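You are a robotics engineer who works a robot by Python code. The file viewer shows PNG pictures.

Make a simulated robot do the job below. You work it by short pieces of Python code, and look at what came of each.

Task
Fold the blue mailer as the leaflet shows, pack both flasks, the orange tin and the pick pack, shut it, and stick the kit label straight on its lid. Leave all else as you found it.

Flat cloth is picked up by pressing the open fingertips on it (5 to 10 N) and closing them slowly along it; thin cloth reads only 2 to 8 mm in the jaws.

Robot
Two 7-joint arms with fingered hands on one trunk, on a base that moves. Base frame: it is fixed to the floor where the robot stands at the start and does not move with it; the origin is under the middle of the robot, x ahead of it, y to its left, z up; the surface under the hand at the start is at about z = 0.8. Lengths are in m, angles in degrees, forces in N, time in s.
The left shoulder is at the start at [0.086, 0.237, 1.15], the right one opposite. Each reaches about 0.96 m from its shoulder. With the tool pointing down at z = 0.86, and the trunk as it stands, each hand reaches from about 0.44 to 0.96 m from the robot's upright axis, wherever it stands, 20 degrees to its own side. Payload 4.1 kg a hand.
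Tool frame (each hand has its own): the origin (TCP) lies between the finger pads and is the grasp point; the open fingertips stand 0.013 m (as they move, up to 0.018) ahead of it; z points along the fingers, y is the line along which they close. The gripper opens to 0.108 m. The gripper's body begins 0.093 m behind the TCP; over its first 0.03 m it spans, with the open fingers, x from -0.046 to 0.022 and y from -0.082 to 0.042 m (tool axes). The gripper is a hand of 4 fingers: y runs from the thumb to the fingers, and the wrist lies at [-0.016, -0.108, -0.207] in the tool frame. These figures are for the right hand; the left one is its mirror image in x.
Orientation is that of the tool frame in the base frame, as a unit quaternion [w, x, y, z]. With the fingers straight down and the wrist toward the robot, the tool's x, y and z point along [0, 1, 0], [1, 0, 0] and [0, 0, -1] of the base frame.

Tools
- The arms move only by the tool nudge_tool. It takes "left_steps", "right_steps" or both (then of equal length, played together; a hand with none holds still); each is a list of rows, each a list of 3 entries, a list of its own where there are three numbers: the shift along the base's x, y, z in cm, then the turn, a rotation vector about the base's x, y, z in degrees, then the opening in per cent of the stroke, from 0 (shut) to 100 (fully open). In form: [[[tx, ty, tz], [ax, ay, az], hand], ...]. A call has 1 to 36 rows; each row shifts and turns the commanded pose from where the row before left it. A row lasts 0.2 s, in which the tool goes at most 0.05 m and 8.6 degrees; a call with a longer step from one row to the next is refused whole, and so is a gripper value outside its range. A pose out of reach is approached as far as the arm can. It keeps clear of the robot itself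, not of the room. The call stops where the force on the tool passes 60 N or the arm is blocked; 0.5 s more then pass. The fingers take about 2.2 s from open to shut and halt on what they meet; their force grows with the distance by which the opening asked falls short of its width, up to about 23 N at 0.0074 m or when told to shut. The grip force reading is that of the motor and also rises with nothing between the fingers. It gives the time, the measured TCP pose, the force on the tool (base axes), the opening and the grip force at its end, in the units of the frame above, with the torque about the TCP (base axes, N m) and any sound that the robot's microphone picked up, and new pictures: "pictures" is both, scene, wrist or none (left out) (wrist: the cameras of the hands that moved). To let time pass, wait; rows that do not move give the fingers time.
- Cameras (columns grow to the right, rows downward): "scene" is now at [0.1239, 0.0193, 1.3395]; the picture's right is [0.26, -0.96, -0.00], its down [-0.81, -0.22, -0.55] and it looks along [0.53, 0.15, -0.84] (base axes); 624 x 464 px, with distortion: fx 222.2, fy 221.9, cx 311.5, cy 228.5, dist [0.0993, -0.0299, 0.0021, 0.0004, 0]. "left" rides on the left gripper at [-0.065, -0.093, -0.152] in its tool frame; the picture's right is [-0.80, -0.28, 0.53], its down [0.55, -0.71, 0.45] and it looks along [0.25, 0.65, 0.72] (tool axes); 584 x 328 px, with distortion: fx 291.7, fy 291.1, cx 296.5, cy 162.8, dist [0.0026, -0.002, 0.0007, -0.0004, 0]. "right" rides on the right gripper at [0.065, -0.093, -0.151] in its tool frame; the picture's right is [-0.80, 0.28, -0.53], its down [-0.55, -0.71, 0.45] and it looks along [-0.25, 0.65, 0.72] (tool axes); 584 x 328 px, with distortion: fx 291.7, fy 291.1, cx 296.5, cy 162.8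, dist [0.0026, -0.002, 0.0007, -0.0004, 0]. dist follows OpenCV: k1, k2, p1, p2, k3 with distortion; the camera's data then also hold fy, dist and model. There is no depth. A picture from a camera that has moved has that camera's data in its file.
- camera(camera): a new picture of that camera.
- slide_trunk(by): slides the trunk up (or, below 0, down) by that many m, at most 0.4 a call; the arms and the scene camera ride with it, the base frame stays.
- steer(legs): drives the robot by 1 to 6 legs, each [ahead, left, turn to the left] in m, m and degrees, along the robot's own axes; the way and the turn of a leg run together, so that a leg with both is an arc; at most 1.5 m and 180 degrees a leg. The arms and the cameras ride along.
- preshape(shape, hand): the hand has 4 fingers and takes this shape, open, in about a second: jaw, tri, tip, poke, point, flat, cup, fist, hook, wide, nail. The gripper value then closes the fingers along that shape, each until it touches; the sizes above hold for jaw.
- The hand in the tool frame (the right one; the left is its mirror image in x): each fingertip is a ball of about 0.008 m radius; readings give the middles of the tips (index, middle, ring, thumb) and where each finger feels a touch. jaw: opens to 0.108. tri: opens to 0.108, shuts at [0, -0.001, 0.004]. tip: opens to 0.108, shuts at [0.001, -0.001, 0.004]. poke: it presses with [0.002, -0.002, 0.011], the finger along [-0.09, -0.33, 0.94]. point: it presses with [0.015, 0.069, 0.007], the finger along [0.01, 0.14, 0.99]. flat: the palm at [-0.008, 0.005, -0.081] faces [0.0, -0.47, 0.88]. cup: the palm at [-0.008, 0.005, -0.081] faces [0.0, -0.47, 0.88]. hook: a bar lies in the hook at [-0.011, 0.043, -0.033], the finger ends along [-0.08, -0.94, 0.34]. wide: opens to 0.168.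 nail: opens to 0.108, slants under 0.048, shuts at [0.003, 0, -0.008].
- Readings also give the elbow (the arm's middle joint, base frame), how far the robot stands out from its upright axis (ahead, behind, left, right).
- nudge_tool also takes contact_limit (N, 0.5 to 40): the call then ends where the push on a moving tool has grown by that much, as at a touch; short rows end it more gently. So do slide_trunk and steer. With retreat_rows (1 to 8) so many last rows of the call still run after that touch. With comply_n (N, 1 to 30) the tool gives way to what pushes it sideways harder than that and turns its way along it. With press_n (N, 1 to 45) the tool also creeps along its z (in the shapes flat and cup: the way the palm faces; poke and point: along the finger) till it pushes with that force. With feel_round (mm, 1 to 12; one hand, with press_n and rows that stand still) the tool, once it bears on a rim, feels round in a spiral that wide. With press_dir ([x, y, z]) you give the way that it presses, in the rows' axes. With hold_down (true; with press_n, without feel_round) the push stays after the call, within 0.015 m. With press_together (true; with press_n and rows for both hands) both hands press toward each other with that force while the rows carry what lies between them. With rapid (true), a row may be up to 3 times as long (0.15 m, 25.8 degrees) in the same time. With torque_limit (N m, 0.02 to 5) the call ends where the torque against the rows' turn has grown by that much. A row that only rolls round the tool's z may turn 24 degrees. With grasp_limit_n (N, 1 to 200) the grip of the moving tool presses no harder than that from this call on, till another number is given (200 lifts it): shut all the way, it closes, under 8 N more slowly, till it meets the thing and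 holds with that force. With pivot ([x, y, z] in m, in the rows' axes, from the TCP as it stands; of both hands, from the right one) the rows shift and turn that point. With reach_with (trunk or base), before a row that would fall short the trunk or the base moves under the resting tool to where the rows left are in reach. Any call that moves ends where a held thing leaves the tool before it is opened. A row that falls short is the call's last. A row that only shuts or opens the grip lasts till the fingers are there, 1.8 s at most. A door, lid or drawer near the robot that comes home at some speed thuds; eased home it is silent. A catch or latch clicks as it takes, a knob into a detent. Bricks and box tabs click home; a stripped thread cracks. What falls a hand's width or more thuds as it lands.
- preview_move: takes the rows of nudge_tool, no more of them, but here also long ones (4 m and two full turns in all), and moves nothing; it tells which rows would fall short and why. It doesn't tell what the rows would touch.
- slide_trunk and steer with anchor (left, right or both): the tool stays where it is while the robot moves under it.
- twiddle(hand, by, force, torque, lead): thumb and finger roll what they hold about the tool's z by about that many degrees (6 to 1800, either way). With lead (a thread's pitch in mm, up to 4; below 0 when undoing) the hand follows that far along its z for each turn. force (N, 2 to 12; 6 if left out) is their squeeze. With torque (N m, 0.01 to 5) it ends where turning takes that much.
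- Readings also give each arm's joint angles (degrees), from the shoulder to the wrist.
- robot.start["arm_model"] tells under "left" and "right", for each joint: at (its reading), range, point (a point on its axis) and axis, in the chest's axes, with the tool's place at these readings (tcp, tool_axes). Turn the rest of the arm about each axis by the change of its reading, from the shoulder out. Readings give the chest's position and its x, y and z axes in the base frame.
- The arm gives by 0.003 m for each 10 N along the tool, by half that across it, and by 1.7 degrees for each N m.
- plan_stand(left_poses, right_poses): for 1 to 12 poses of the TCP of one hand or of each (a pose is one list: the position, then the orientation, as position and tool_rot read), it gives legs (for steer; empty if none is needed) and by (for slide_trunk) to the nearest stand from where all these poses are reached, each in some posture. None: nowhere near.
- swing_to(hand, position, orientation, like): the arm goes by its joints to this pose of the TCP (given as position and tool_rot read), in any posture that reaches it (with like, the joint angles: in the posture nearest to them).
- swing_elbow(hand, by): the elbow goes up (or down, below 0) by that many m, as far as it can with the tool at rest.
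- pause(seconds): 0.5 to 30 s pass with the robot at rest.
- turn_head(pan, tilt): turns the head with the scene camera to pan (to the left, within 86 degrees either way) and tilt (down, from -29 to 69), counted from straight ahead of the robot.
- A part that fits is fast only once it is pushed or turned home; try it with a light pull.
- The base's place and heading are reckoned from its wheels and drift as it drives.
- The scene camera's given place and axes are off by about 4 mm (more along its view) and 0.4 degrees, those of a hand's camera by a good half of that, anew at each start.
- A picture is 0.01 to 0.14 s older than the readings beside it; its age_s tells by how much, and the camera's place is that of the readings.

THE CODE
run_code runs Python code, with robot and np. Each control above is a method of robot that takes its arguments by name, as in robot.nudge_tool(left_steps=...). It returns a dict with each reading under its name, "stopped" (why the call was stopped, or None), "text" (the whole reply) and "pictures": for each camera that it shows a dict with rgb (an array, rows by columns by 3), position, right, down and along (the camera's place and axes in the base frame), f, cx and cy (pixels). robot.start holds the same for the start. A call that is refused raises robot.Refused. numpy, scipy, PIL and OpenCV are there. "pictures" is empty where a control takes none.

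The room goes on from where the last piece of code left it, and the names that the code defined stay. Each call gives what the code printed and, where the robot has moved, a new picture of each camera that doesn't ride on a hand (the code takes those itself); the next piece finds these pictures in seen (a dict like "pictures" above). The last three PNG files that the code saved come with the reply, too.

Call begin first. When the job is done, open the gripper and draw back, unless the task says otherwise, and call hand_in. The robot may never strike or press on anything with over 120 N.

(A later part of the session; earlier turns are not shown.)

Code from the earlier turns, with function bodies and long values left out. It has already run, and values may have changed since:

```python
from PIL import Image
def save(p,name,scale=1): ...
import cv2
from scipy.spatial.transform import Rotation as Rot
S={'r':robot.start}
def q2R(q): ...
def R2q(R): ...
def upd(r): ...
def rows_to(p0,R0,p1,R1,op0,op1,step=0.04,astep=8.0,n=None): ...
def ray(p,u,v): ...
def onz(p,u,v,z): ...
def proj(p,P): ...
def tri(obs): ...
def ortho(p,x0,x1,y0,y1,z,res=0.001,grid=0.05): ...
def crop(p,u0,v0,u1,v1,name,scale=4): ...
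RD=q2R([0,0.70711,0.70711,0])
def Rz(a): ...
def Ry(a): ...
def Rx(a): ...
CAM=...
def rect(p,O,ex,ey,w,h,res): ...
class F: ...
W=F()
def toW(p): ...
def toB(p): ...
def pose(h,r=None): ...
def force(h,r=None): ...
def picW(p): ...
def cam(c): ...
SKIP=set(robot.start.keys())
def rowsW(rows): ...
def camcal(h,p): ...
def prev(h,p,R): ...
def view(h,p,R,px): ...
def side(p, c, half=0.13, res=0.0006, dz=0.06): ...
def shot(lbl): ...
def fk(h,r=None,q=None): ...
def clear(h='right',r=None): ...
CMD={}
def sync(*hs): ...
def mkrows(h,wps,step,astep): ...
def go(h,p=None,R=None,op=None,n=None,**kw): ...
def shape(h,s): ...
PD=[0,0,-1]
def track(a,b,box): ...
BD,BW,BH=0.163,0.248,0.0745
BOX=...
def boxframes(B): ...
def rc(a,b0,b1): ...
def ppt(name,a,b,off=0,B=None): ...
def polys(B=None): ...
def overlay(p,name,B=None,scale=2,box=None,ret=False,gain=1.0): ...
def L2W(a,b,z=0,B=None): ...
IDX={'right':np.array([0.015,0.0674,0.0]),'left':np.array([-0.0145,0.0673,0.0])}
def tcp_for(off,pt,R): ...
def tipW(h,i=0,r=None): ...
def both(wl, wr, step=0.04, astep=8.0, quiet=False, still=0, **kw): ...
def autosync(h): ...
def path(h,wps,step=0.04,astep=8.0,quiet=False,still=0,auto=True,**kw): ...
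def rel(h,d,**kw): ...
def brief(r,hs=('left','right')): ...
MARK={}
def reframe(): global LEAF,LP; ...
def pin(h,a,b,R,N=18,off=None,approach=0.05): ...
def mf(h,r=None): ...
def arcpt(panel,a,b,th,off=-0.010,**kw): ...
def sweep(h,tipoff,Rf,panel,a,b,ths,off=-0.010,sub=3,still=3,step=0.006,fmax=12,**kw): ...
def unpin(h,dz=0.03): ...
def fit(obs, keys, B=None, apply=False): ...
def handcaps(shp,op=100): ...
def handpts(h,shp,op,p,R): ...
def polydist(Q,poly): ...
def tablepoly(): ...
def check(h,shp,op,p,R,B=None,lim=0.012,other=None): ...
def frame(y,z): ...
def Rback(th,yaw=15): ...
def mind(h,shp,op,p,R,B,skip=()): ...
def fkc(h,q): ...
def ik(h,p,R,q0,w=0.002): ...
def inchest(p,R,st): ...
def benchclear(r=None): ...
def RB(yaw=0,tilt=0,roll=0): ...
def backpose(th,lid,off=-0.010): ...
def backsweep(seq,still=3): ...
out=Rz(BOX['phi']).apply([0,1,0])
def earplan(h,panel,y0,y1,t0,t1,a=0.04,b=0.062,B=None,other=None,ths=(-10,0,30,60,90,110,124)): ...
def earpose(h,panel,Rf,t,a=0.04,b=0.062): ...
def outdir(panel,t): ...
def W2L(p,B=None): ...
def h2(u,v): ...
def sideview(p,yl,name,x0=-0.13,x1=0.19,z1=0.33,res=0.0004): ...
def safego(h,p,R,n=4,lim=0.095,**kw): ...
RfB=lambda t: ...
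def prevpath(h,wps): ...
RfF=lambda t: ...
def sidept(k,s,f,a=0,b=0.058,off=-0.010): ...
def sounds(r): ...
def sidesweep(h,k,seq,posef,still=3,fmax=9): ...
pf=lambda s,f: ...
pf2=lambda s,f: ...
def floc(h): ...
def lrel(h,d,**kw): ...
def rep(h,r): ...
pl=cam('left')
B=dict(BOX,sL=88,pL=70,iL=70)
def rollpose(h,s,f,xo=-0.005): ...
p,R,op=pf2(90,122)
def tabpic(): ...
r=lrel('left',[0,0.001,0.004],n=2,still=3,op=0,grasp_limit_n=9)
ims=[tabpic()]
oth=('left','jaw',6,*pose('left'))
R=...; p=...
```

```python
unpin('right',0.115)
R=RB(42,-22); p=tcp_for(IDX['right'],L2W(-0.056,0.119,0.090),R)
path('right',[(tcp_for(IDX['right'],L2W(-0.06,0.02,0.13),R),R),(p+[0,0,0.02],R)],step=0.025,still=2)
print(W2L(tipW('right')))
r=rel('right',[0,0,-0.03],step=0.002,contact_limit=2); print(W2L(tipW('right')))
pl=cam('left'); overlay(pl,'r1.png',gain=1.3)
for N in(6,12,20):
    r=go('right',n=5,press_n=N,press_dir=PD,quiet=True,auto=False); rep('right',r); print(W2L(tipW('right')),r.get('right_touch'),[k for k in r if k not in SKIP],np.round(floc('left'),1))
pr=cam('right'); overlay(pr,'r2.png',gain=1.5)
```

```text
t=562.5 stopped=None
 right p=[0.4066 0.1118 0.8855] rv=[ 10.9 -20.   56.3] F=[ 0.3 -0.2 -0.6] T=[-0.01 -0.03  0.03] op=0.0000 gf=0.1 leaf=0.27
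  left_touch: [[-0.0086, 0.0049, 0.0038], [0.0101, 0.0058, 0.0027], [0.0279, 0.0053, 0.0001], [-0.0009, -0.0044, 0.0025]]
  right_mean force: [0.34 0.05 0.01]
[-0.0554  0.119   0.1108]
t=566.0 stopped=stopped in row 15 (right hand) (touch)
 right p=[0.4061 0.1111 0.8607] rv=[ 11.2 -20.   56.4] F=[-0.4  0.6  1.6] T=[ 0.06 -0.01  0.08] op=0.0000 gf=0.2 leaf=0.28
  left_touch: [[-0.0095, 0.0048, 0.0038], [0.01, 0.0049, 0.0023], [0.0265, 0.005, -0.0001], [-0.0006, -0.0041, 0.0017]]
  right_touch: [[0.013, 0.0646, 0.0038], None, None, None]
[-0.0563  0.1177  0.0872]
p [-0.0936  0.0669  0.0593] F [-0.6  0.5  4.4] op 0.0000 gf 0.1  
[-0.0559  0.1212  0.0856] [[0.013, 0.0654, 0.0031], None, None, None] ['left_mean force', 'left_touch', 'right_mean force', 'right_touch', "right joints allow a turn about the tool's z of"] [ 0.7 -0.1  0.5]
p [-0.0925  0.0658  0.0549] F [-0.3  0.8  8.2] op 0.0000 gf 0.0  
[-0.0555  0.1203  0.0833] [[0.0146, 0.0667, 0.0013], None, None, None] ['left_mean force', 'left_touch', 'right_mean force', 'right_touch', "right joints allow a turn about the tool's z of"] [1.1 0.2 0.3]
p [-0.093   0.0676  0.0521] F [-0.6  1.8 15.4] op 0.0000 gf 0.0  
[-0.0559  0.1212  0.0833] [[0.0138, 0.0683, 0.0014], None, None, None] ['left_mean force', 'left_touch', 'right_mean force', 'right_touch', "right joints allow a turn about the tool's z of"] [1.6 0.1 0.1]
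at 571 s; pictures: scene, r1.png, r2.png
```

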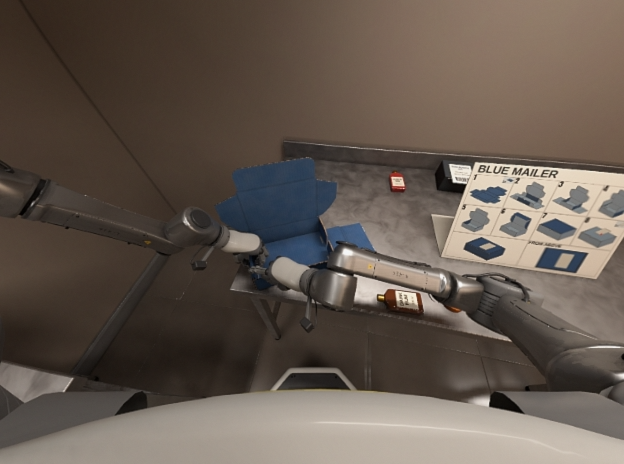

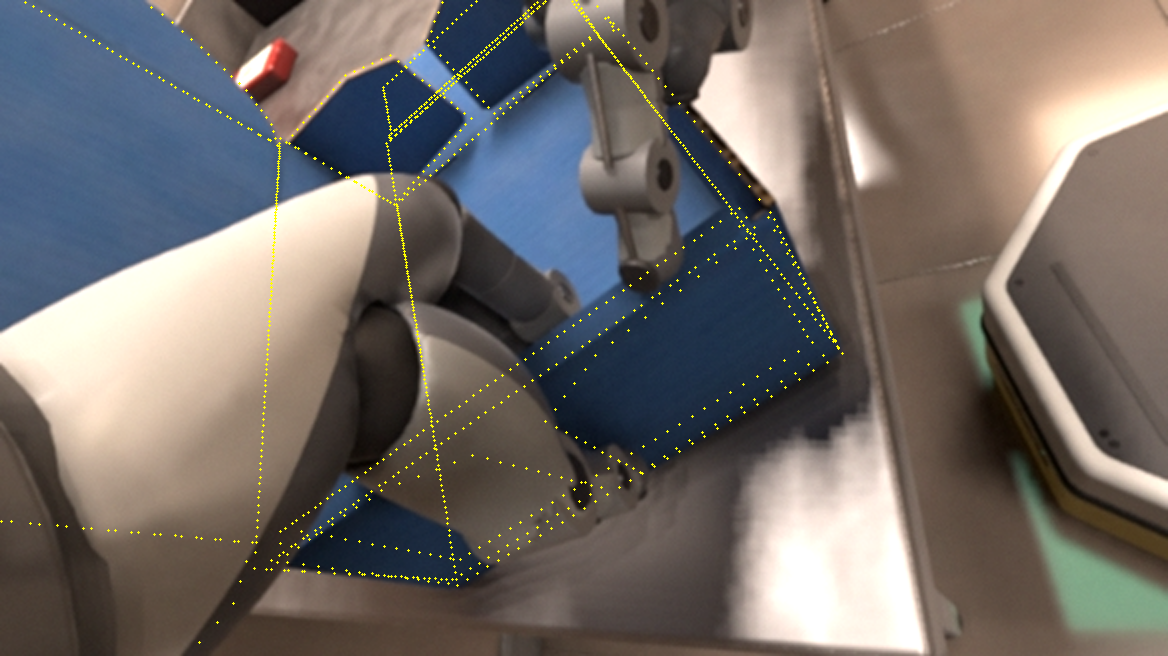

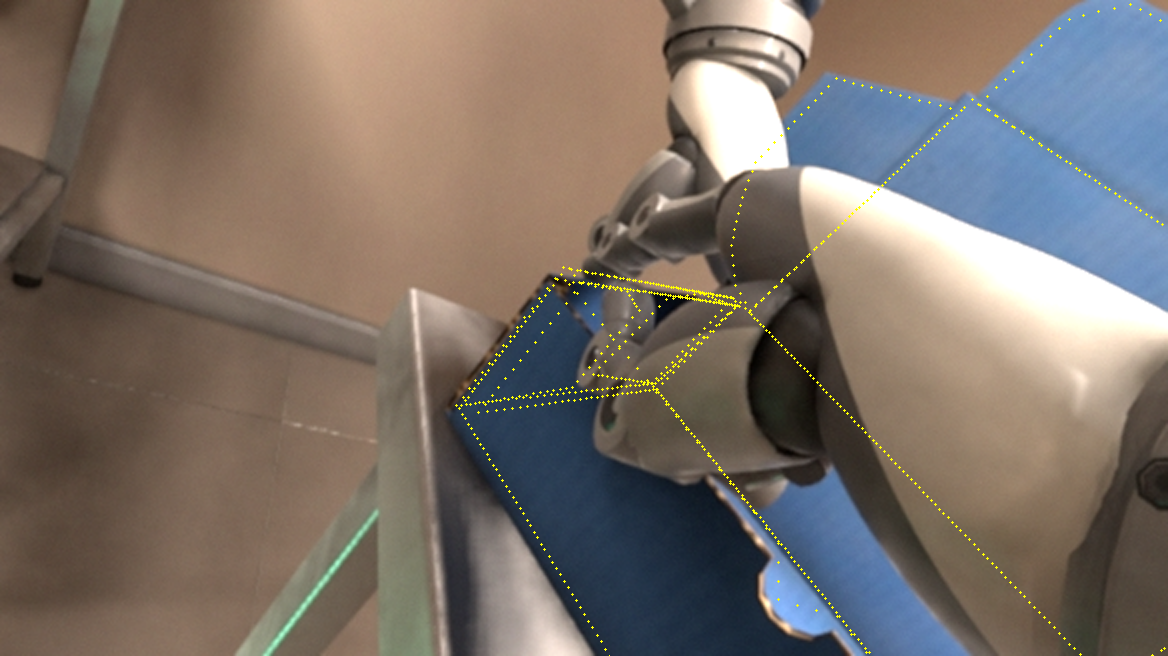

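```python
r=go('right',n=6,press_n=20,press_dir=PD,hold_down=True,quiet=True,auto=False); rep('right',r); print(W2L(tipW('right')))
for op in(10,14,18,24):
    r=lrel('left',[0,0,0],op=op,n=1,still=3); rep('left',r); print(r.get('left_touch'),[np.round(W2L(tipW('left',i))[1],4) for i in range(4)])
```

```text
p [-0.0927  0.069   0.053 ] F [ 0.8  3.5 20.1] op 0.0000 gf 0.0  
[-0.0573  0.1221  0.0829]
p [-0.0047  0.1198  0.0259] F [ 0.5 -1.   0.1] op 0.0105 gf 0.1  
[[-0.0087, 0.0053, 0.0043], [0.0103, 0.0048, 0.0031], [0.0277, 0.0055, -0.0007], [0.0003, -0.0034, 0.0035]] [np.float64(0.1076), np.float64(0.1082), np.float64(0.1085), np.float64(0.1315)]
p [-0.0047  0.1199  0.026 ] F [ 0.3 -0.6  0.2] op 0.0166 gf 0.1  
None [np.float64(0.1067), np.float64(0.1056), np.float64(0.1063), np.float64(0.1331)]
p [-0.0047  0.1198  0.026 ] F [ 0.2 -0.1  0. ] op 0.0182 gf 0.1  
None [np.float64(0.1044), np.float64(0.1041), np.float64(0.1053), np.float64(0.1351)]
p [-0.0051  0.1206  0.0265] F [-0.1 -0.2 -0. ] op 0.0271 gf 0.1  
None [np.float64(0.1003), np.float64(0.0998), np.float64(0.0993), np.float64(0.1417)]
at 577 s; pictures: scene
```

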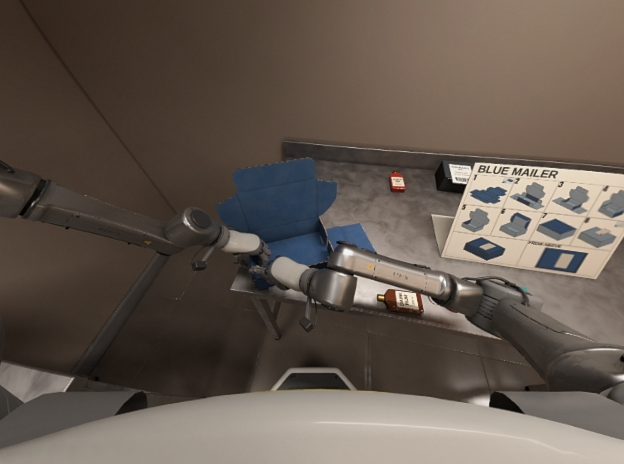

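```python
CMD['right']=(pose('right')[0],CMD['right'][1])
for i in range(4):
    r=lrel('right',[0,0,0.004],step=0.002,still=3); rep('right',r); print(r.get('left_touch'))
sync('right')
go('right',tcp_for(IDX['right'],L2W(-0.06,0.02,0.13),R),R,step=0.025,quiet=True)
go('right',tcp_for(IDX['right'],L2W(0.0,0.01,0.115),RB(70,-5)),RB(70,-5),step=0.025,quiet=True,still=2); print(S['r'].get('left_touch'))
pr=cam('right'); overlay(pr,'r2.png',gain=1.5)
```

```text
p [-0.0932  0.0659  0.0474] F [0.3 0.7 1.6] op 0.1035 gf 0.1  
[[-0.0122, 0.0147, 0.0044], None, None, [0.0062, -0.015, 0.0027]]
p [-0.0925  0.0654  0.0507] F [ 0.  -0.1 -0. ] op 0.1035 gf 0.1  
[[-0.0134, 0.015, 0.0053], None, None, [0.0063, -0.0148, 0.0041]]
p [-0.0932  0.0661  0.0532] F [-0.2 -0.3  0.2] op 0.1035 gf 0.0  
[[-0.0127, 0.0151, 0.0054], None, None, [0.0066, -0.0151, 0.0023]]
p [-0.0914  0.0669  0.0588] F [0.2 0.1 0.2] op 0.1035 gf 0.0  
[[-0.0115, 0.0128, 0.004], None, None, None]
[[-0.0123, 0.0152, 0.005], None, None, [0.0061, -0.0154, 0.0034]]
at 587 s; pictures: scene, r2.png
```

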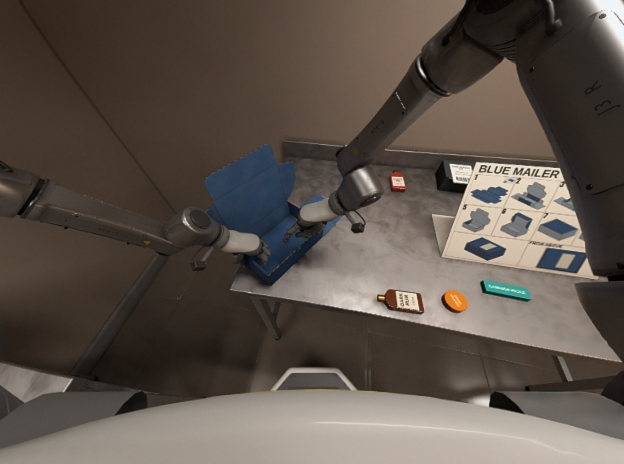

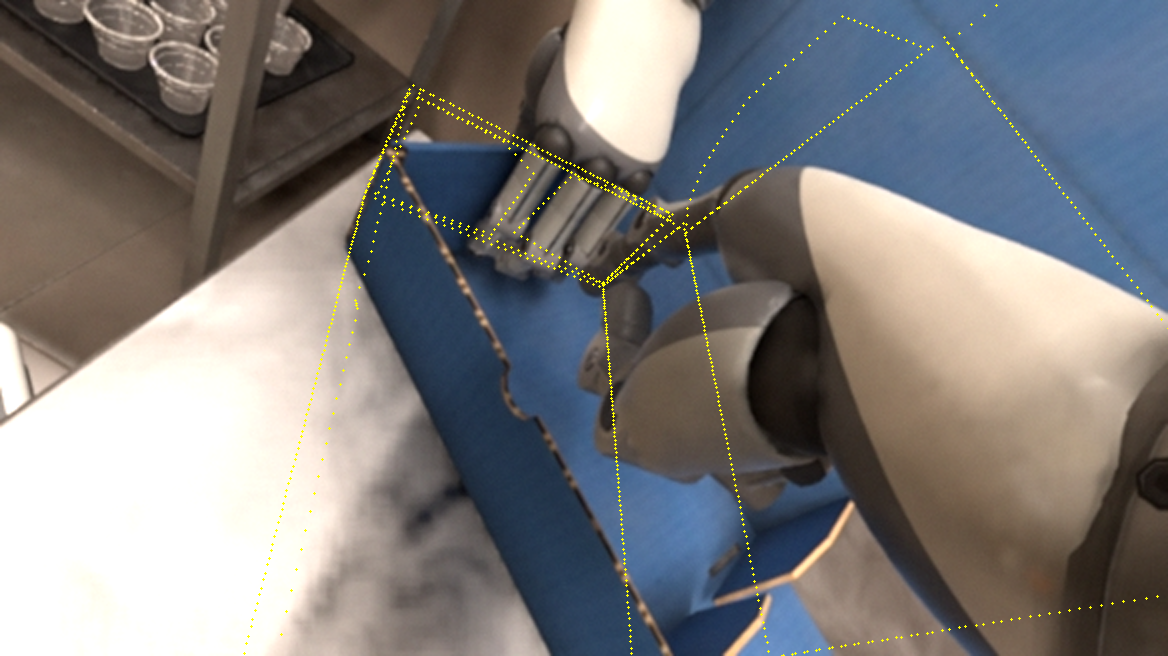

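```python
B=dict(BOX,phi=43,x=0.57,y=0.09)
o=fit([(pr,(393,152),'front',0.122,BH),(pr,(507,360),'front',0.011,BH),(pr,(535,420),'front',-0.011,BH),(pr,(348,242),'front',0.122,0,-0.002),(pr,(795,577),'ebR',0.058,0.076),(pr,(767,598),'efR',0.058,0.076)],['x','y','phi'],B=B)
BOX.update(o); BOX.update(pL=80,iL=75)
overlay(pr,'r2.png',gain=1.5); pl=cam('left'); overlay(pl,'r1.png',gain=1.3)
print(check('right','point',100,*pose('right'),lim=0.03)); print(check('left','jaw',24,*pose('left'),lim=0.02))
print([W2L(tipW('left',i)) for i in range(4)], MARK['corner'],MARK['backleft'])
```

```text
{'x': 0.5578, 'y': 0.1041, 'phi': 47.0163} res mm [2.8 1.7 2.5 3.2 1.3 2.1]

iL/index1 -9, iL/mid2 -8, iL/index2 -4, wL/wrist -4, iL/index0 -4, iL/ring2 -3, ebL/thumb2 -2, ebL/thumb1 -1, sL/thumb2 -1, iL/mid1 0, sL/thumb1 0, ebL/thumb0 2, sL/thumb0 3, pL/thumb0 3, pL/index0 9, iL/ring1 9, pL/thumb1 9, base/index2 11, base/mid2 11, iL/thumb0 11, sL/index1 12, sL/index2 12, efL/index1 12, efL/index2 12, table/index2 13, table/mid2 13, sL/index0 14, pL/index1 14, efL/index0 14, base/ring2 15, table/thumb2 16, base/thumb2 16, wL/neck 16, efL/thumb2 16, iL/thumb1 17, efL/thumb1 17, table/ring2 17
[array([-0.0109,  0.104 ,  0.0213]), array([0.0051, 0.0941, 0.0208]), array([0.0196, 0.0837, 0.0265]), array([0.0191, 0.1343, 0.0239])] [0.403  0.2483 0.8   ] [1.0873 0.137  0.8   ]
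at 587 s; pictures: r2.png, r1.png
```

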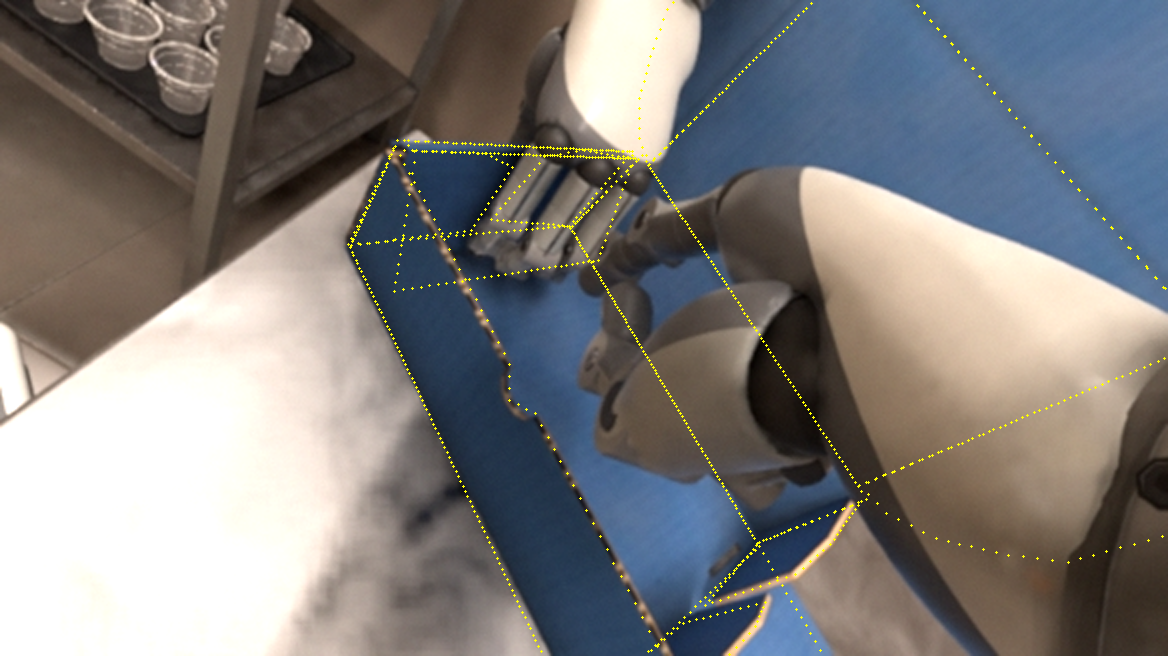

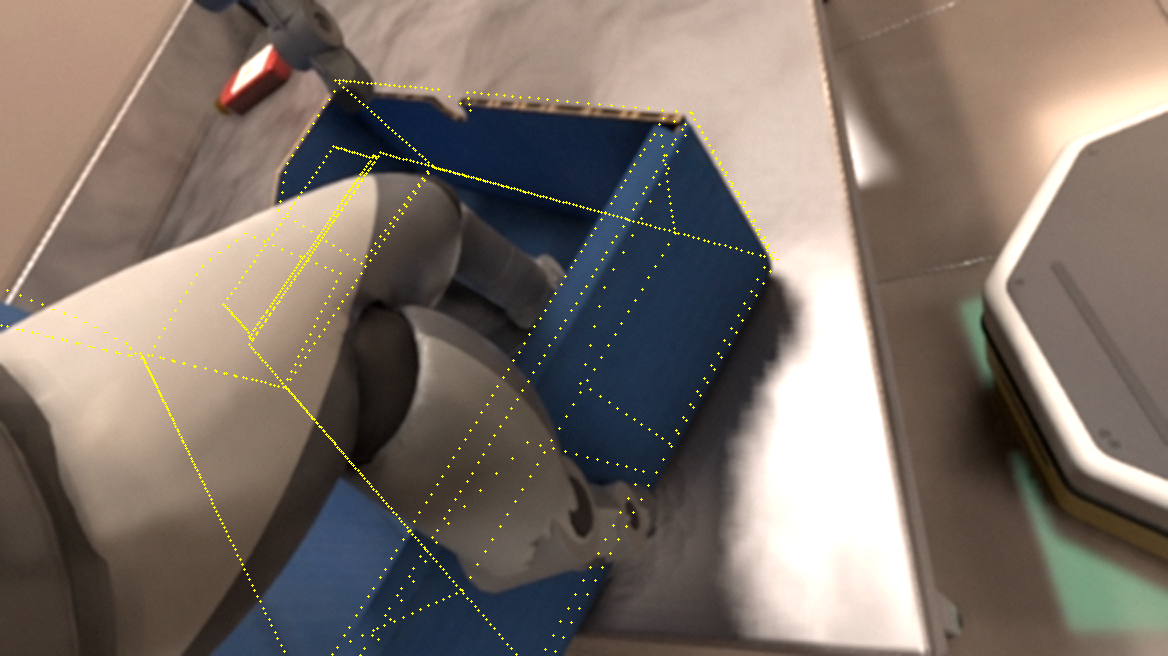

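```python
sync()
go('right',tcp_for(IDX['right'],L2W(-0.03,-0.02,0.14),RB(55,-5)),RB(55,-5),step=0.025,quiet=True)
R=RB(-90,2); p=L2W(0.0,0.119,0.03)
print(prevpath('left',[(p,R)])); print(check('left','jaw',24,p,R,B=dict(BOX,pL=90,iL=90)))
r=go('left',p,RB(-100,2),step=0.003,astep=3,still=2,auto=False); 
r=lrel('left',[0,0,0],op=45,n=2,still=3); rep('left',r); print(r.get('left_touch'))
pr=cam('right'); overlay(pr,'r2.png',gain=1.5,B=dict(BOX,pL=90,iL=90))
```

```text
every row is in reach
ebL/thumb2 5, sL/thumb2 6, efL/thumb2 6, sL/thumb1 7, efL/thumb1 7, ebL/thumb1 8, iL/mid2 8, iL/index2 8, iL/ring2 8, iL/index1 9, sL/thumb0 10, pL/thumb0 11
t=591.2 stopped=None
 left p=[0.4703 0.1837 0.8284] rv=[  1.    1.6 -53.2] F=[ 0.2  0.3 -0.7] T=[-0.02 -0.01  0.04] op=0.0249 gf=0.0
  left_mean force: [ 0.27 -0.04  0.12]
  left_touch: [[-0.0104, 0.0141, 0.0062], None, None, None]
p [-0.0015  0.1182  0.0284] F [-0.  -0.2  0.2] op 0.0458 gf 0.1  
None
at 593 s; pictures: scene, r2.png
```

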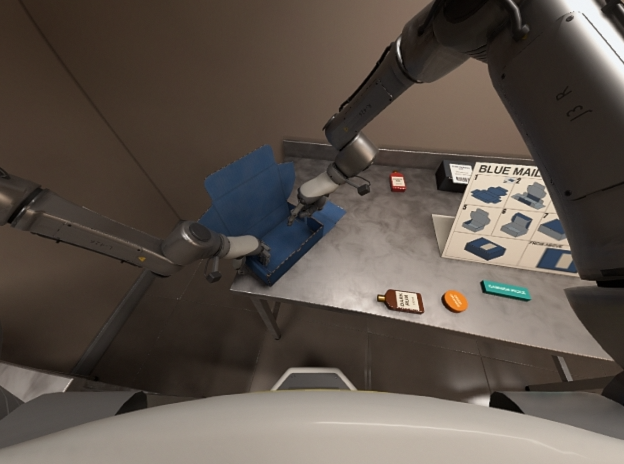

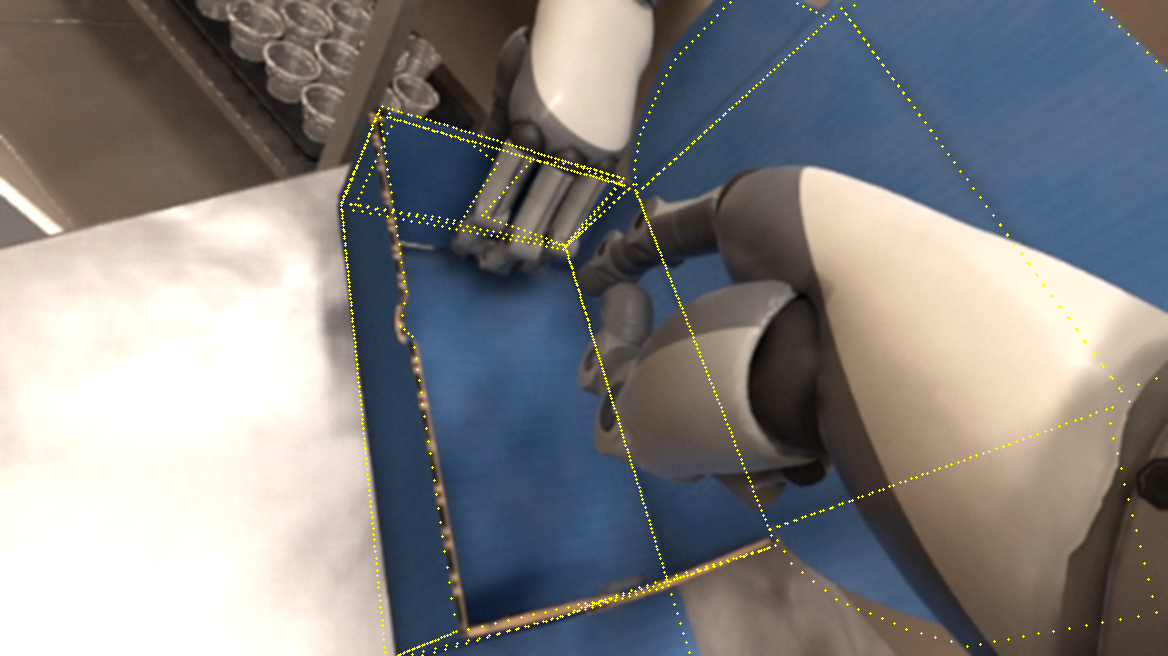

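```python
def extra(r): return {k:r[k] for k in r if k not in SKIP and not any(w in k for w in('mean force','touch','joints allow','still press'))}
def rep(h,r): print('p',W2L(pose(h)[0]),'F',np.round(floc(h),1),'op %.4f gf %.1f'%(r[h+'_opening'],r[h+'_grip_force']),sounds(r) or '',r['stopped'] or '',extra(r) or '')
def gap(h='left'):
    T=[W2L(tipW(h,i))[1] for i in range(4)]; return np.round(T,4)
r=go('left',L2W(-0.004,0.114,0.024),RB(-92,2),step=0.003,astep=3,still=2,auto=False,quiet=True,grasp_limit_n=200); rep('left',r)
for op in(30,24,19,15,11,7,2):
    r=lrel('left',[0,0.001,0],op=op,n=1,still=3); rep('left',r); print('   ',gap())
pr1=cam('right')
for op in(9,13,17,22,40):
    r=lrel('left',[0,0,0],op=op,n=1,still=3); rep('left',r); print('   ',gap(),r.get('left_touch'))
pr=cam('right')
Image.fromarray(np.vstack([np.array(Image.fromarray(np.clip(p['rgb'][40:150,160:330]*2.0,0,255).astype(np.uint8)).resize((850,550),Image.LANCZOS)) for p in(pr1,pr)])).save('a.png')
```

```text
p [-0.006   0.1129  0.0246] F [ 0.  -0.2  0.2] op 0.0462 gf 0.0   
p [-0.0066  0.1149  0.0225] F [ 0.2 -0.  -0.3] op 0.0325 gf 0.0   
    [0.0913 0.0901 0.0899 0.1406]
t=597.1 stopped=stopped in row 4 (left hand): the held thing left the tool; the commanded pose is now the measured one
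 left p=[0.4689 0.1793 0.8211] rv=[  0.5   1.9 -44.9] F=[1.1 0.1 0.2] T=[ 0.02 -0.01  0.03] op=0.0248 gf=0.0
  left_mean force: [-0.26 -0.19  0.02]
p [-0.0056  0.1163  0.0211] F [-0.3  0.1  0. ] op 0.0248 gf 0.0  stopped in row 4 (left hand): the held thing left the tool; the commanded pose is now the measured one {'stopped in row 4 (left hand)': 'the held thing left the tool; the commanded pose is now the measured one'}
    [0.0951 0.0951 0.0937 0.1378]
p [-0.0046  0.1178  0.0232] F [-0.  -0.   0.2] op 0.0211 gf 0.1   
    [0.1003 0.1    0.0996 0.1347]
p [-0.0046  0.1178  0.023 ] F [-0.2 -0.2 -0.2] op 0.0160 gf 2.3   
    [0.107  0.1048 0.1071 0.1313]
p [-0.0061  0.1174  0.0226] F [-0.  -0.3  0.1] op 0.0108 gf 0.8   
    [0.1072 0.1046 0.1064 0.1305]
p [-0.0055  0.1191  0.0222] F [-0.3 -0.8  1.4] op 0.0072 gf 2.5   
    [0.1092 0.1083 0.1093 0.1308]
p [-0.0056  0.1205  0.0228] F [-0.4 -0.3  0.5] op 0.0054 gf 12.1   
    [0.1123 0.111  0.111  0.1311]
p [-0.0055  0.1213  0.0218] F [ 0.2 -0.2  0.6] op 0.0090 gf 0.0   
    [0.11   0.1091 0.1102 0.134 ] [[-0.0107, 0.0051, 0.0052], None, None, [0.0005, -0.0061, 0.0027]]
p [-0.0056  0.1211  0.0217] F [ 0.1 -0.3  0.4] op 0.0133 gf 0.1   
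    [0.1073 0.1078 0.1078 0.136 ] [[-0.0102, 0.0065, 0.0052], None, None, None]
p [-0.0055  0.1212  0.0217] F [0.3 0.  0.3] op 0.0185 gf 0.1   
    [0.1042 0.1041 0.1025 0.1383] None
p [-0.0055  0.1212  0.0217] F [ 0.1 -0.4  0.2] op 0.0230 gf 0.0   
    [0.1029 0.1019 0.1002 0.141 ] None
p [-0.0055  0.1212  0.0217] F [0.  0.1 0. ] op 0.0413 gf 0.1   
    [0.0927 0.0917 0.0913 0.1499] None
at 609 s; pictures: scene, a.png
```

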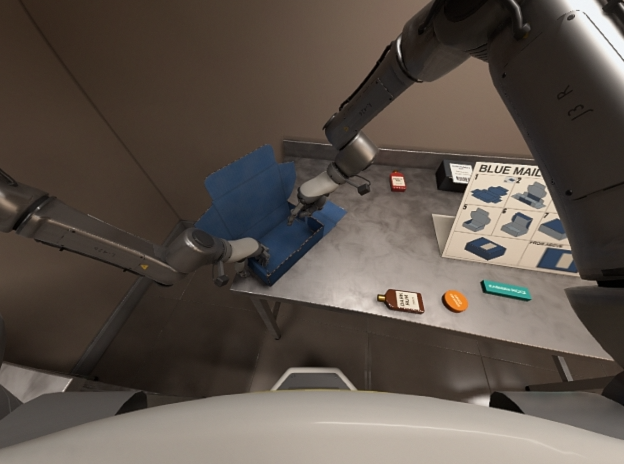

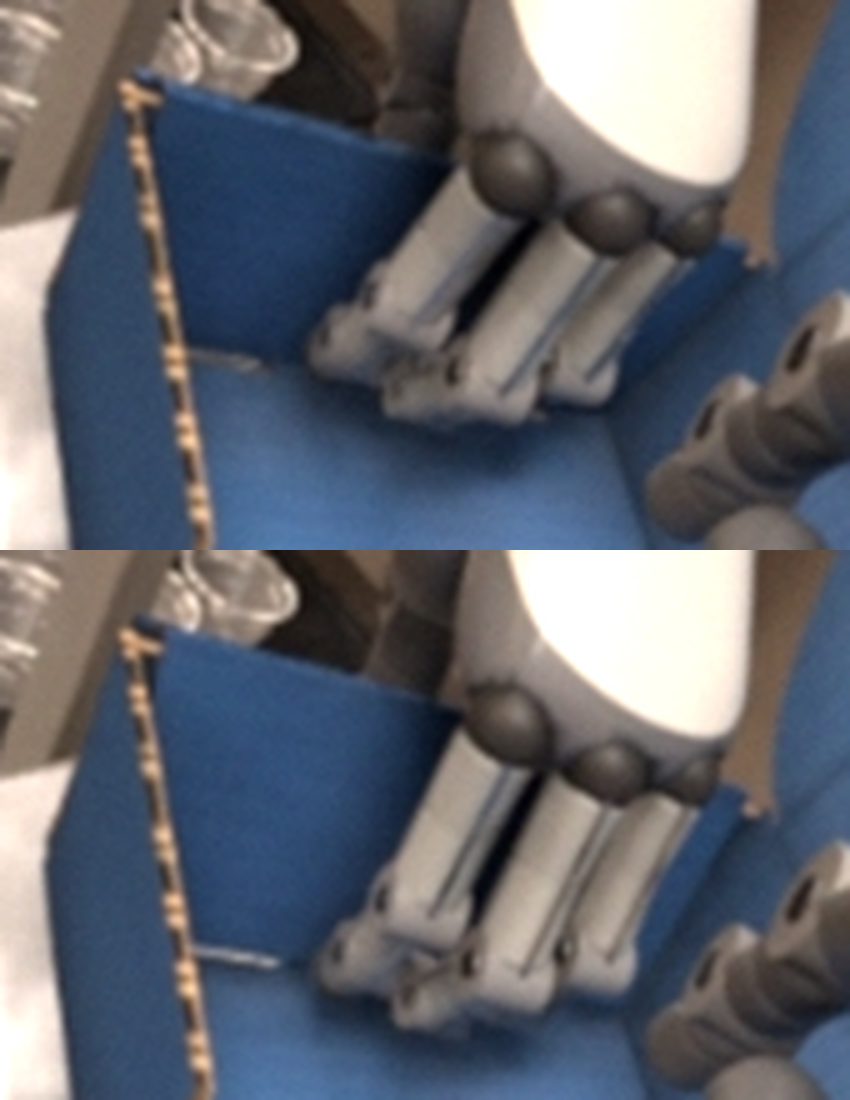

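```python
r=lrel('left',[0,-0.001,0],op=3,n=1,still=5); rep('left',r)
def lookat(h,c,t,px,up=(0,0,1),roll=0):
    # tool pose that puts the camera at c with target t at pixel px; tool y as near to 'up' as may be, then rolled about the line of sight
    co,A=CAM[h]; d=A[2]+(px[0]-296.5)/291.7*A[0]+(px[1]-162.8)/291.1*A[1]; d/=np.linalg.norm(d)
    w=np.array(t)-np.array(c); w/=np.linalg.norm(w)
    R=Rot.align_vectors([w,up],[d,[0,1,0]],weights=[np.inf,1])[0]; R=Rot.from_rotvec(w*np.radians(roll))*R
    return np.array(c)-R.apply(co),R
BOX.update(pL=90,iL=90)
oth=('left','jaw',5,*pose('left'))
for cx,cz,px in[(-0.19,0.095,(150,150)),(-0.19,0.095,(100,120)),(-0.22,0.095,(120,150))]:
  for roll in(0,-20,20):
    p,R=lookat('right',L2W(cx,0.118,cz),L2W(-0.08,0.12,0.078),px,roll=roll)
    print(cx,px,roll,W2L(p),check('right','point',100,p,R,lim=0.015,other=oth),'|',prevpath('right',[(p+[0,0,0.1],R),(p,R)])[:150])
```

```text
p [-0.0055  0.121   0.0217] F [ 0.3  0.  -0.3] op 0.0176 gf 23.3   
-0.19 (150, 150) 0 [-0.0223  0.0286  0.0864] front/thumb0 9, OTHER index0/thumb1 22 | right hand would fall short: row 1, 2 (row 1: joint 5, 7 at its end (1 is at the shoulder); short by 0.014 m and 8.0 degrees; another posture of the a
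-0.19 (150, 150) -20 [-0.0178  0.0401  0.1166] OTHER palm/thumb1 14 | right hand would fall short: row 1, 2 (row 1: joint 5, 7 at its end (1 is at the shoulder); short by 0.029 m and 14.0 degrees; another posture of the 
-0.19 (150, 150) 20 [-0.0272  0.0283  0.0542] front/thumb0 -16, front/thumb1 -6, front/ring2 -1, front/mid2 1 | every row is in reach
-0.19 (100, 120) 0 [-0.0359  0.0066  0.1002]  | right hand would fall short: row 1, 2 (row 1: joint 5, 7 at its end (1 is at the shoulder); short by 0.023 m and 16.0 degrees; another posture of the 
-0.19 (100, 120) -20 [-0.0305  0.0233  0.1371]  | right hand would fall short: row 1, 2 (row 1: joint 5, 7 at its end (1 is at the shoulder); short by 0.041 m and 22.0 degrees; another posture of the 
-0.19 (100, 120) 20 [-0.0421  0.0036  0.0599] front/thumb0 -11, front/thumb1 -6, front/ring2 -3, front/ring1 -2, front/mid2 4, front/mid1 8 | right hand would fall short: row 1, 2 (row 1: joint 5, 7 at its end (1 is at the shoulder); short by 0.012 m and 11.0 degrees; another posture of the 
-0.22 (120, 150) 0 [-0.0578  0.0189  0.1038]  | right hand would fall short: row 1, 2 (row 1: joint 5, 7 at its end (1 is at the shoulder); short by 0.018 m and 11.0 degrees; another posture of the 
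-0.22 (120, 150) -20 [-0.0541  0.0347  0.1366]  | right hand would fall short: row 1, 2 (row 1: joint 5, 7 at its end (1 is at the shoulder); short by 0.036 m and 18.0 degrees; another posture of the 
-0.22 (120, 150) 20 [-0.0622  0.0153  0.0677] front/mid1 3, front/ring1 3, front/mid2 4, front/ring2 4, front/thumb1 8, front/thumb0 12 | right hand would fall short: row 1, 2 (row 1: joint 5, 7 at its end (1 is at the shoulder); short by 0.004 m and 3.0 degrees; another posture of the a
at 611 s; pictures: scene
```

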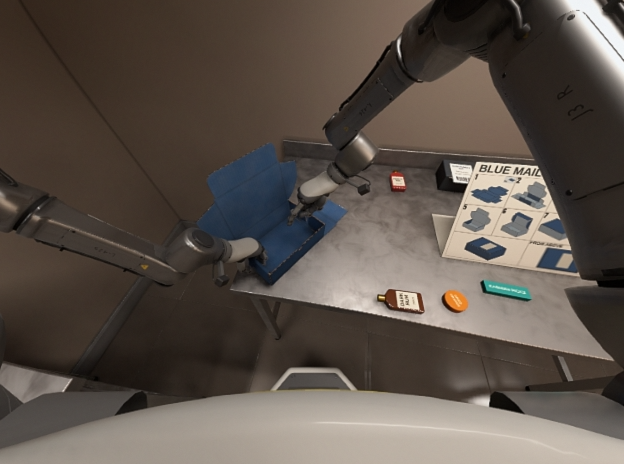

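```python
r=upd(robot.pause(seconds=1)); rep('left',r); print(gap(),r['left_fingertips'],r.get('left_touch'))
pr=cam('right')
Image.fromarray(np.clip(pr['rgb'][40:150,160:330]*2.0,0,255).astype(np.uint8)).resize((1020,660),Image.LANCZOS).save('a.png')
print(S['r']['right_joint angles'])
```

```text
p [-0.0057  0.1211  0.0216] F [ 0.  -0.2  0.1] op 0.0112 gf 22.7   
[0.1102 0.11   0.1104 0.131 ] [[-0.0067, 0.0112, 0.0021], [0.0099, 0.0109, 0.003], [0.0278, 0.0098, 0.0005], [-0.0005, -0.0098, 0.0011]] [[-0.0067, 0.0058, 0.0032], [0.0092, 0.0047, 0.0032], [0.0267, 0.0041, -0.0002], [-0.0009, -0.0048, 0.0006]]
[113.7, 20.0, -142.3, 81.0, -141.2, -39.9, -121.2]
at 612 s; pictures: scene, a.png
```

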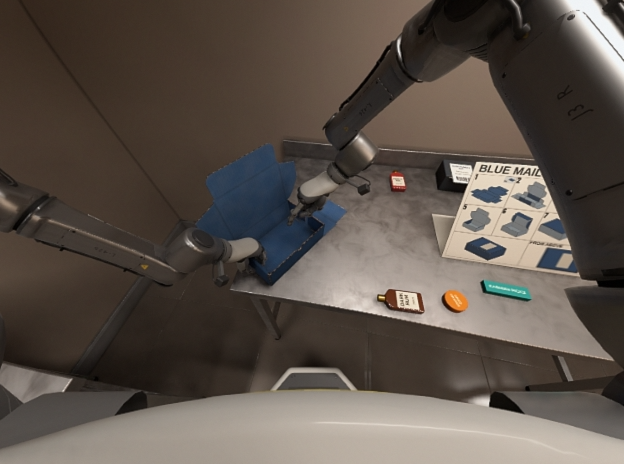

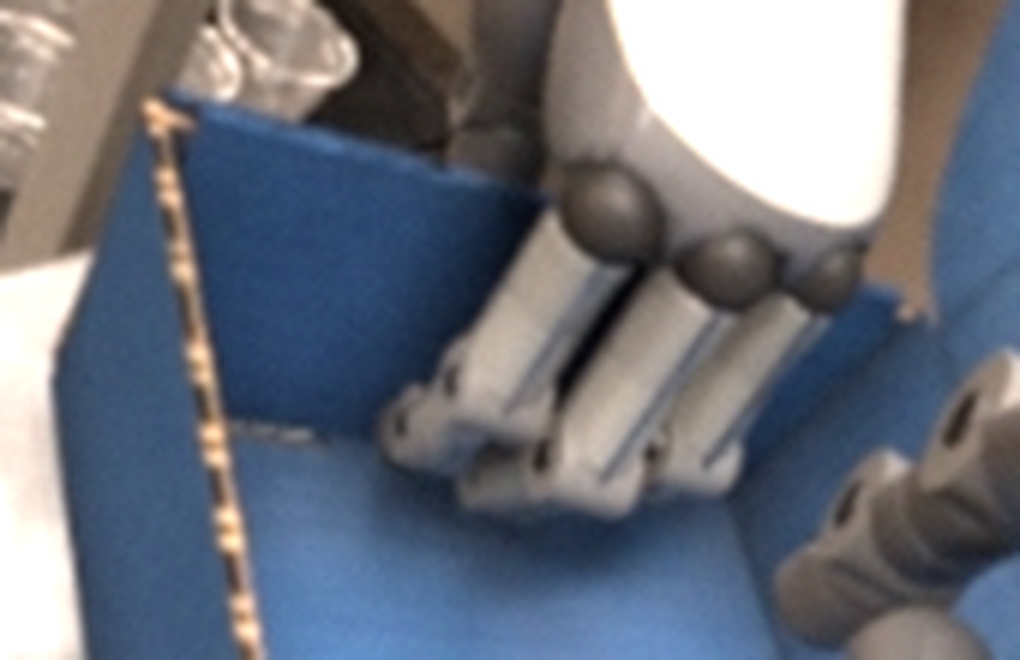

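```python
go('right',[0.50,-0.16,1.08],Rz(45)*RD,quiet=True); print(S['r']['right_joint angles'],clear())
def swing(h,p,R,like=None):
    kw={} if like is None else {'like':[float(x) for x in like]}
    r=upd(robot.swing_to(hand=h,position=[float(x) for x in toB(p)],orientation=[float(x) for x in R2q(W.R*R)],**kw)); upd(robot.pause(seconds=0.5)); sync(h); print(r['stopped'],r[h+'_joint angles'],clear()); return r
q,e=ik('right',*inchest([0.50,-0.16,1.08],Rz(45)*RD,(0,0,0,1.27)),np.array([70,60,-60,115,-115,80,-90.])); print(q,e,fkc('right',q)[0][3])
def carry(h,x,y,phi,dz=0.0,n=6,step=0.012):
    # move the held box (rigidly) to a new pose
    p0,R0=CMD[h]; loc=W2L(p0); Rl=Rz(BOX['phi']).inv()*R0; a=np.array([BOX['x'],BOX['y'],BOX['phi']]); b=np.array([x,y,phi]); wps=[]
    for s in np.linspace(0,1,n+1)[1:]:
        c=a+(b-a)*s; B=dict(BOX,x=c[0],y=c[1],phi=c[2]); wps.append((L2W(*(loc+[0,0,dz]),B=B),Rz(c[2])*Rl))
    t=prevpath(h,wps)
    if 'every row' not in t: print(t); return None
    r=path(h,wps,step=step,astep=3,auto=False,still=2); BOX.update(x=x,y=y,phi=phi); return r
r=carry('left',0.55,0.05,8)
ps=cam('scene'); overlay(ps,'a.png',scale=4,box=(170,120,430,330),gain=1.3)
```

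```text
t=614.1 stopped=None
 right p=[ 0.5001 -0.1556  1.0757] rv=[ 0.4 -0.6 46.6] F=[ 0.5 -0.1  0.1] T=[-0.01 -0.02  0.01] op=0.1035 gf=0.0 leaf=0.33
  left_touch: [[-0.0084, 0.005, 0.004], [0.0086, 0.0047, 0.0029], [0.0275, 0.0031, 0.0], [-0.0011, -0.004, 0.0015]]
  right hand out of reach, approached as far as the arm can: row 8 (row 8: joint 3 at its end (1 is at the shoulder); short by 0.006 m and 1.0 degrees)
[139.4, 52.4, -146.5, 129.1, -155.9, 6.6, -71.7] 0.32964165356667063
[  95.6589   77.5773  -97.7408  122.2164  -95.5524   36.1324 -155.7041] 0.00039361730104840633 [ 0.3022 -0.5309  0.1343]
t=618.6 stopped=None
 left p=[0.529  0.1675 0.8241] rv=[  1.4   1.6 -83.7] F=[ 0.8 -0.2 -0.3] T=[ 0.02 -0.02  0.04] op=0.0098 gf=19.2
  left_mean force: [-0.06  0.23  0.02]
  left_touch: [[-0.009, 0.0052, 0.0033], [0.0078, 0.003, 0.0026], [0.0268, 0.0021, 0.0005], [-0.0005, -0.0046, 0.0023]]
at 619 s; pictures: scene, a.png
```

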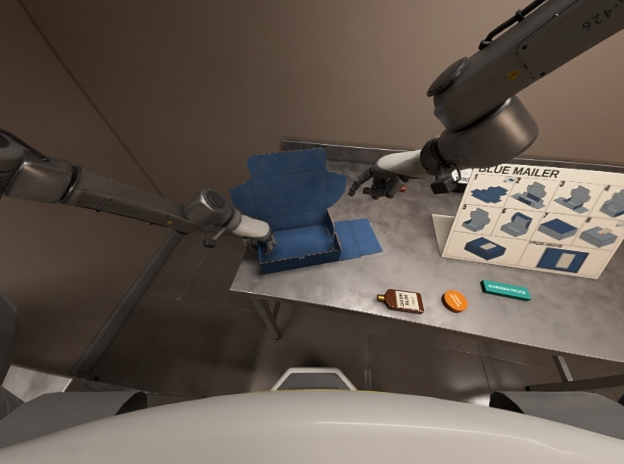

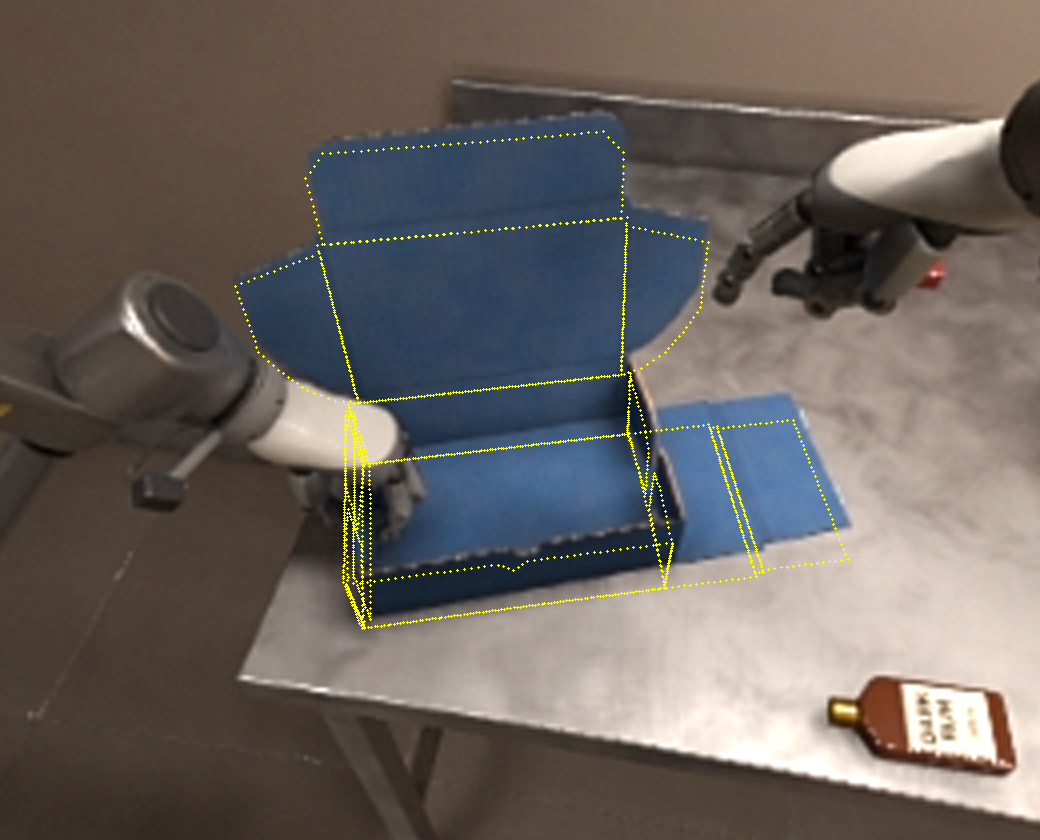

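```python
sync('right')
r=swing('right',[0.47,-0.17,1.08],Rz(10)*RD,like=[70,65,-45,125,-105,90,-115])
oth=('left','jaw',5,*pose('left')); BOX.update(phi=9.5,y=0.047)
for cx,cz,px in[(-0.19,0.10,(150,150)),(-0.19,0.10,(100,120)),(-0.21,0.11,(120,150)),(-0.19,0.13,(150,200))]:
  for roll in(0,-15,10):
    p,R=lookat('right',L2W(cx,0.118,cz),L2W(-0.08,0.12,0.078),px,roll=roll)
    print(cx,cz,px,roll,W2L(p),check('right','point',100,p,R,lim=0.015,other=oth),'|',prevpath('right',[(p+[0,0,0.1],R),(p,R)])[:110])
```

```text
None [67.4, 69.2, -47.9, 136.2, -114.5, 86.6, -110.6] 0.33226246225867145
-0.19 0.1 (150, 150) 0 [-0.0228  0.0286  0.0841] front/thumb0 9, OTHER mid0/index1 23 | every row is in reach
-0.19 0.1 (150, 150) -15 [-0.0184  0.0362  0.107 ] OTHER palm/index2 15 | every row is in reach
-0.19 0.1 (150, 150) 10 [-0.026   0.027   0.0681] front/thumb0 -4, front/thumb1 2, OTHER mid0/index1 28 | every row is in reach
-0.19 0.1 (100, 120) 0 [-0.0358  0.0066  0.0985]  | right hand would fall short: row 1, 2 (row 1: the arm would meet the robot's body; short by 0.006 m and 1.0 de
-0.19 0.1 (100, 120) -15 [-0.0304  0.0179  0.1266]  | right hand would fall short: row 1, 2 (row 1: the arm would meet the robot's body; short by 0.017 m and 4.0 de
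-0.19 0.1 (100, 120) 10 [-0.0397  0.0033  0.0786] front/thumb0 3, front/thumb1 9 | every row is in reach
-0.21 0.11 (120, 150) 0 [-0.0478  0.0191  0.0995]  | right hand would fall short: row 1, 2 (row 1: the arm would meet the robot's body; short by 0.006 m and 1.0 de
-0.21 0.11 (120, 150) -15 [-0.0419  0.0299  0.124 ]  | right hand would fall short: row 1, 2 (row 1: the arm would meet the robot's body; short by 0.011 m and 2.0 de
-0.21 0.11 (120, 150) 10 [-0.0521  0.0157  0.0819] front/thumb0 12 | every row is in reach
-0.19 0.13 (150, 200) 0 [-0.0203  0.0431  0.0877] OTHER palm/index2 9 | every row is in reach
-0.19 0.13 (150, 200) -15 [-0.0124  0.0546  0.1049] OTHER palm/index2 -1 | every row is in reach
-0.19 0.13 (150, 200) 10 [-0.0262  0.0384  0.075 ] front/thumb0 9, front/thumb1 15, OTHER mid0/index1 20 | every row is in reach
at 623 s; pictures: scene
```

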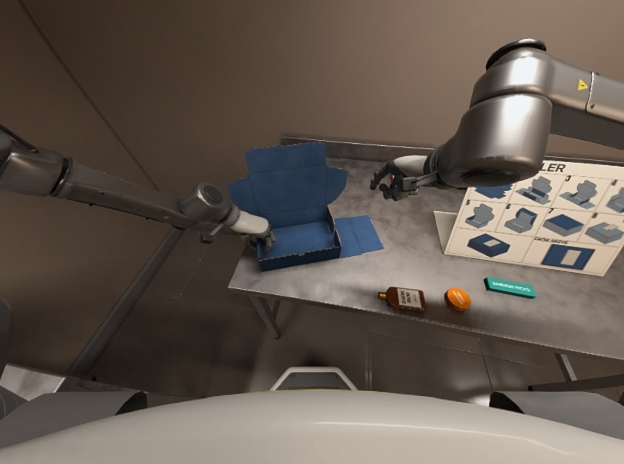

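```python
p,R=lookat('right',L2W(-0.19,0.116,0.102),L2W(-0.08,0.12,0.078),(140,150),roll=-4)
print(check('right','point',100,p,R,lim=0.02,other=oth))
go('right',p+[0.0,-0.05,0.09],R,quiet=True)
go('right',p,R,step=0.015,still=2)
pr=cam('right'); save(pr,'r2.png',2); print(W2L(pr['position']))
def frontview(p,xl,name,y0=0.085,y1=0.15,z0=0.05,z1=0.1,res=0.00007,gain=2):
    O=L2W(xl,y1,z1); ex=-Rz(BOX['phi']).apply([0,1,0]); im=np.ascontiguousarray(np.clip(rect(p,O,ex,np.array([0,0,-1.]),y1-y0,z1-z0,res)*float(gain),0,255).astype(np.uint8))
    for y in np.arange(np.ceil(y0/0.005)*0.005,y1,0.005):
        for z in np.arange(z0,z1,0.005): cv2.circle(im,(int((y1-y)/res),int((z1-z)/res)),1,(255,255,0),-1)
    Image.fromarray(im).save(name)
frontview(pr,-0.079,'a.png')
```

```text
front/thumb0 17, OTHER index0/thumb1 23
t=628.7 stopped=None
 right p=[0.5246 0.071  0.8937] rv=[ -8.9 -51.    8.4] F=[0.6 0.6 0. ] T=[-0.01  0.01 -0.02] op=0.1035 gf=0.0 leaf=0.51
  left_touch: [[-0.0091, 0.0056, 0.0043], [0.0092, 0.0029, 0.0023], [0.0275, 0.0024, -0.001], [0.0007, -0.005, 0.0022]]
  right_mean force: [-0.01  0.08 -0.02]
[-0.1896  0.1149  0.1049]
at 629 s; pictures: scene, r2.png, a.png
```

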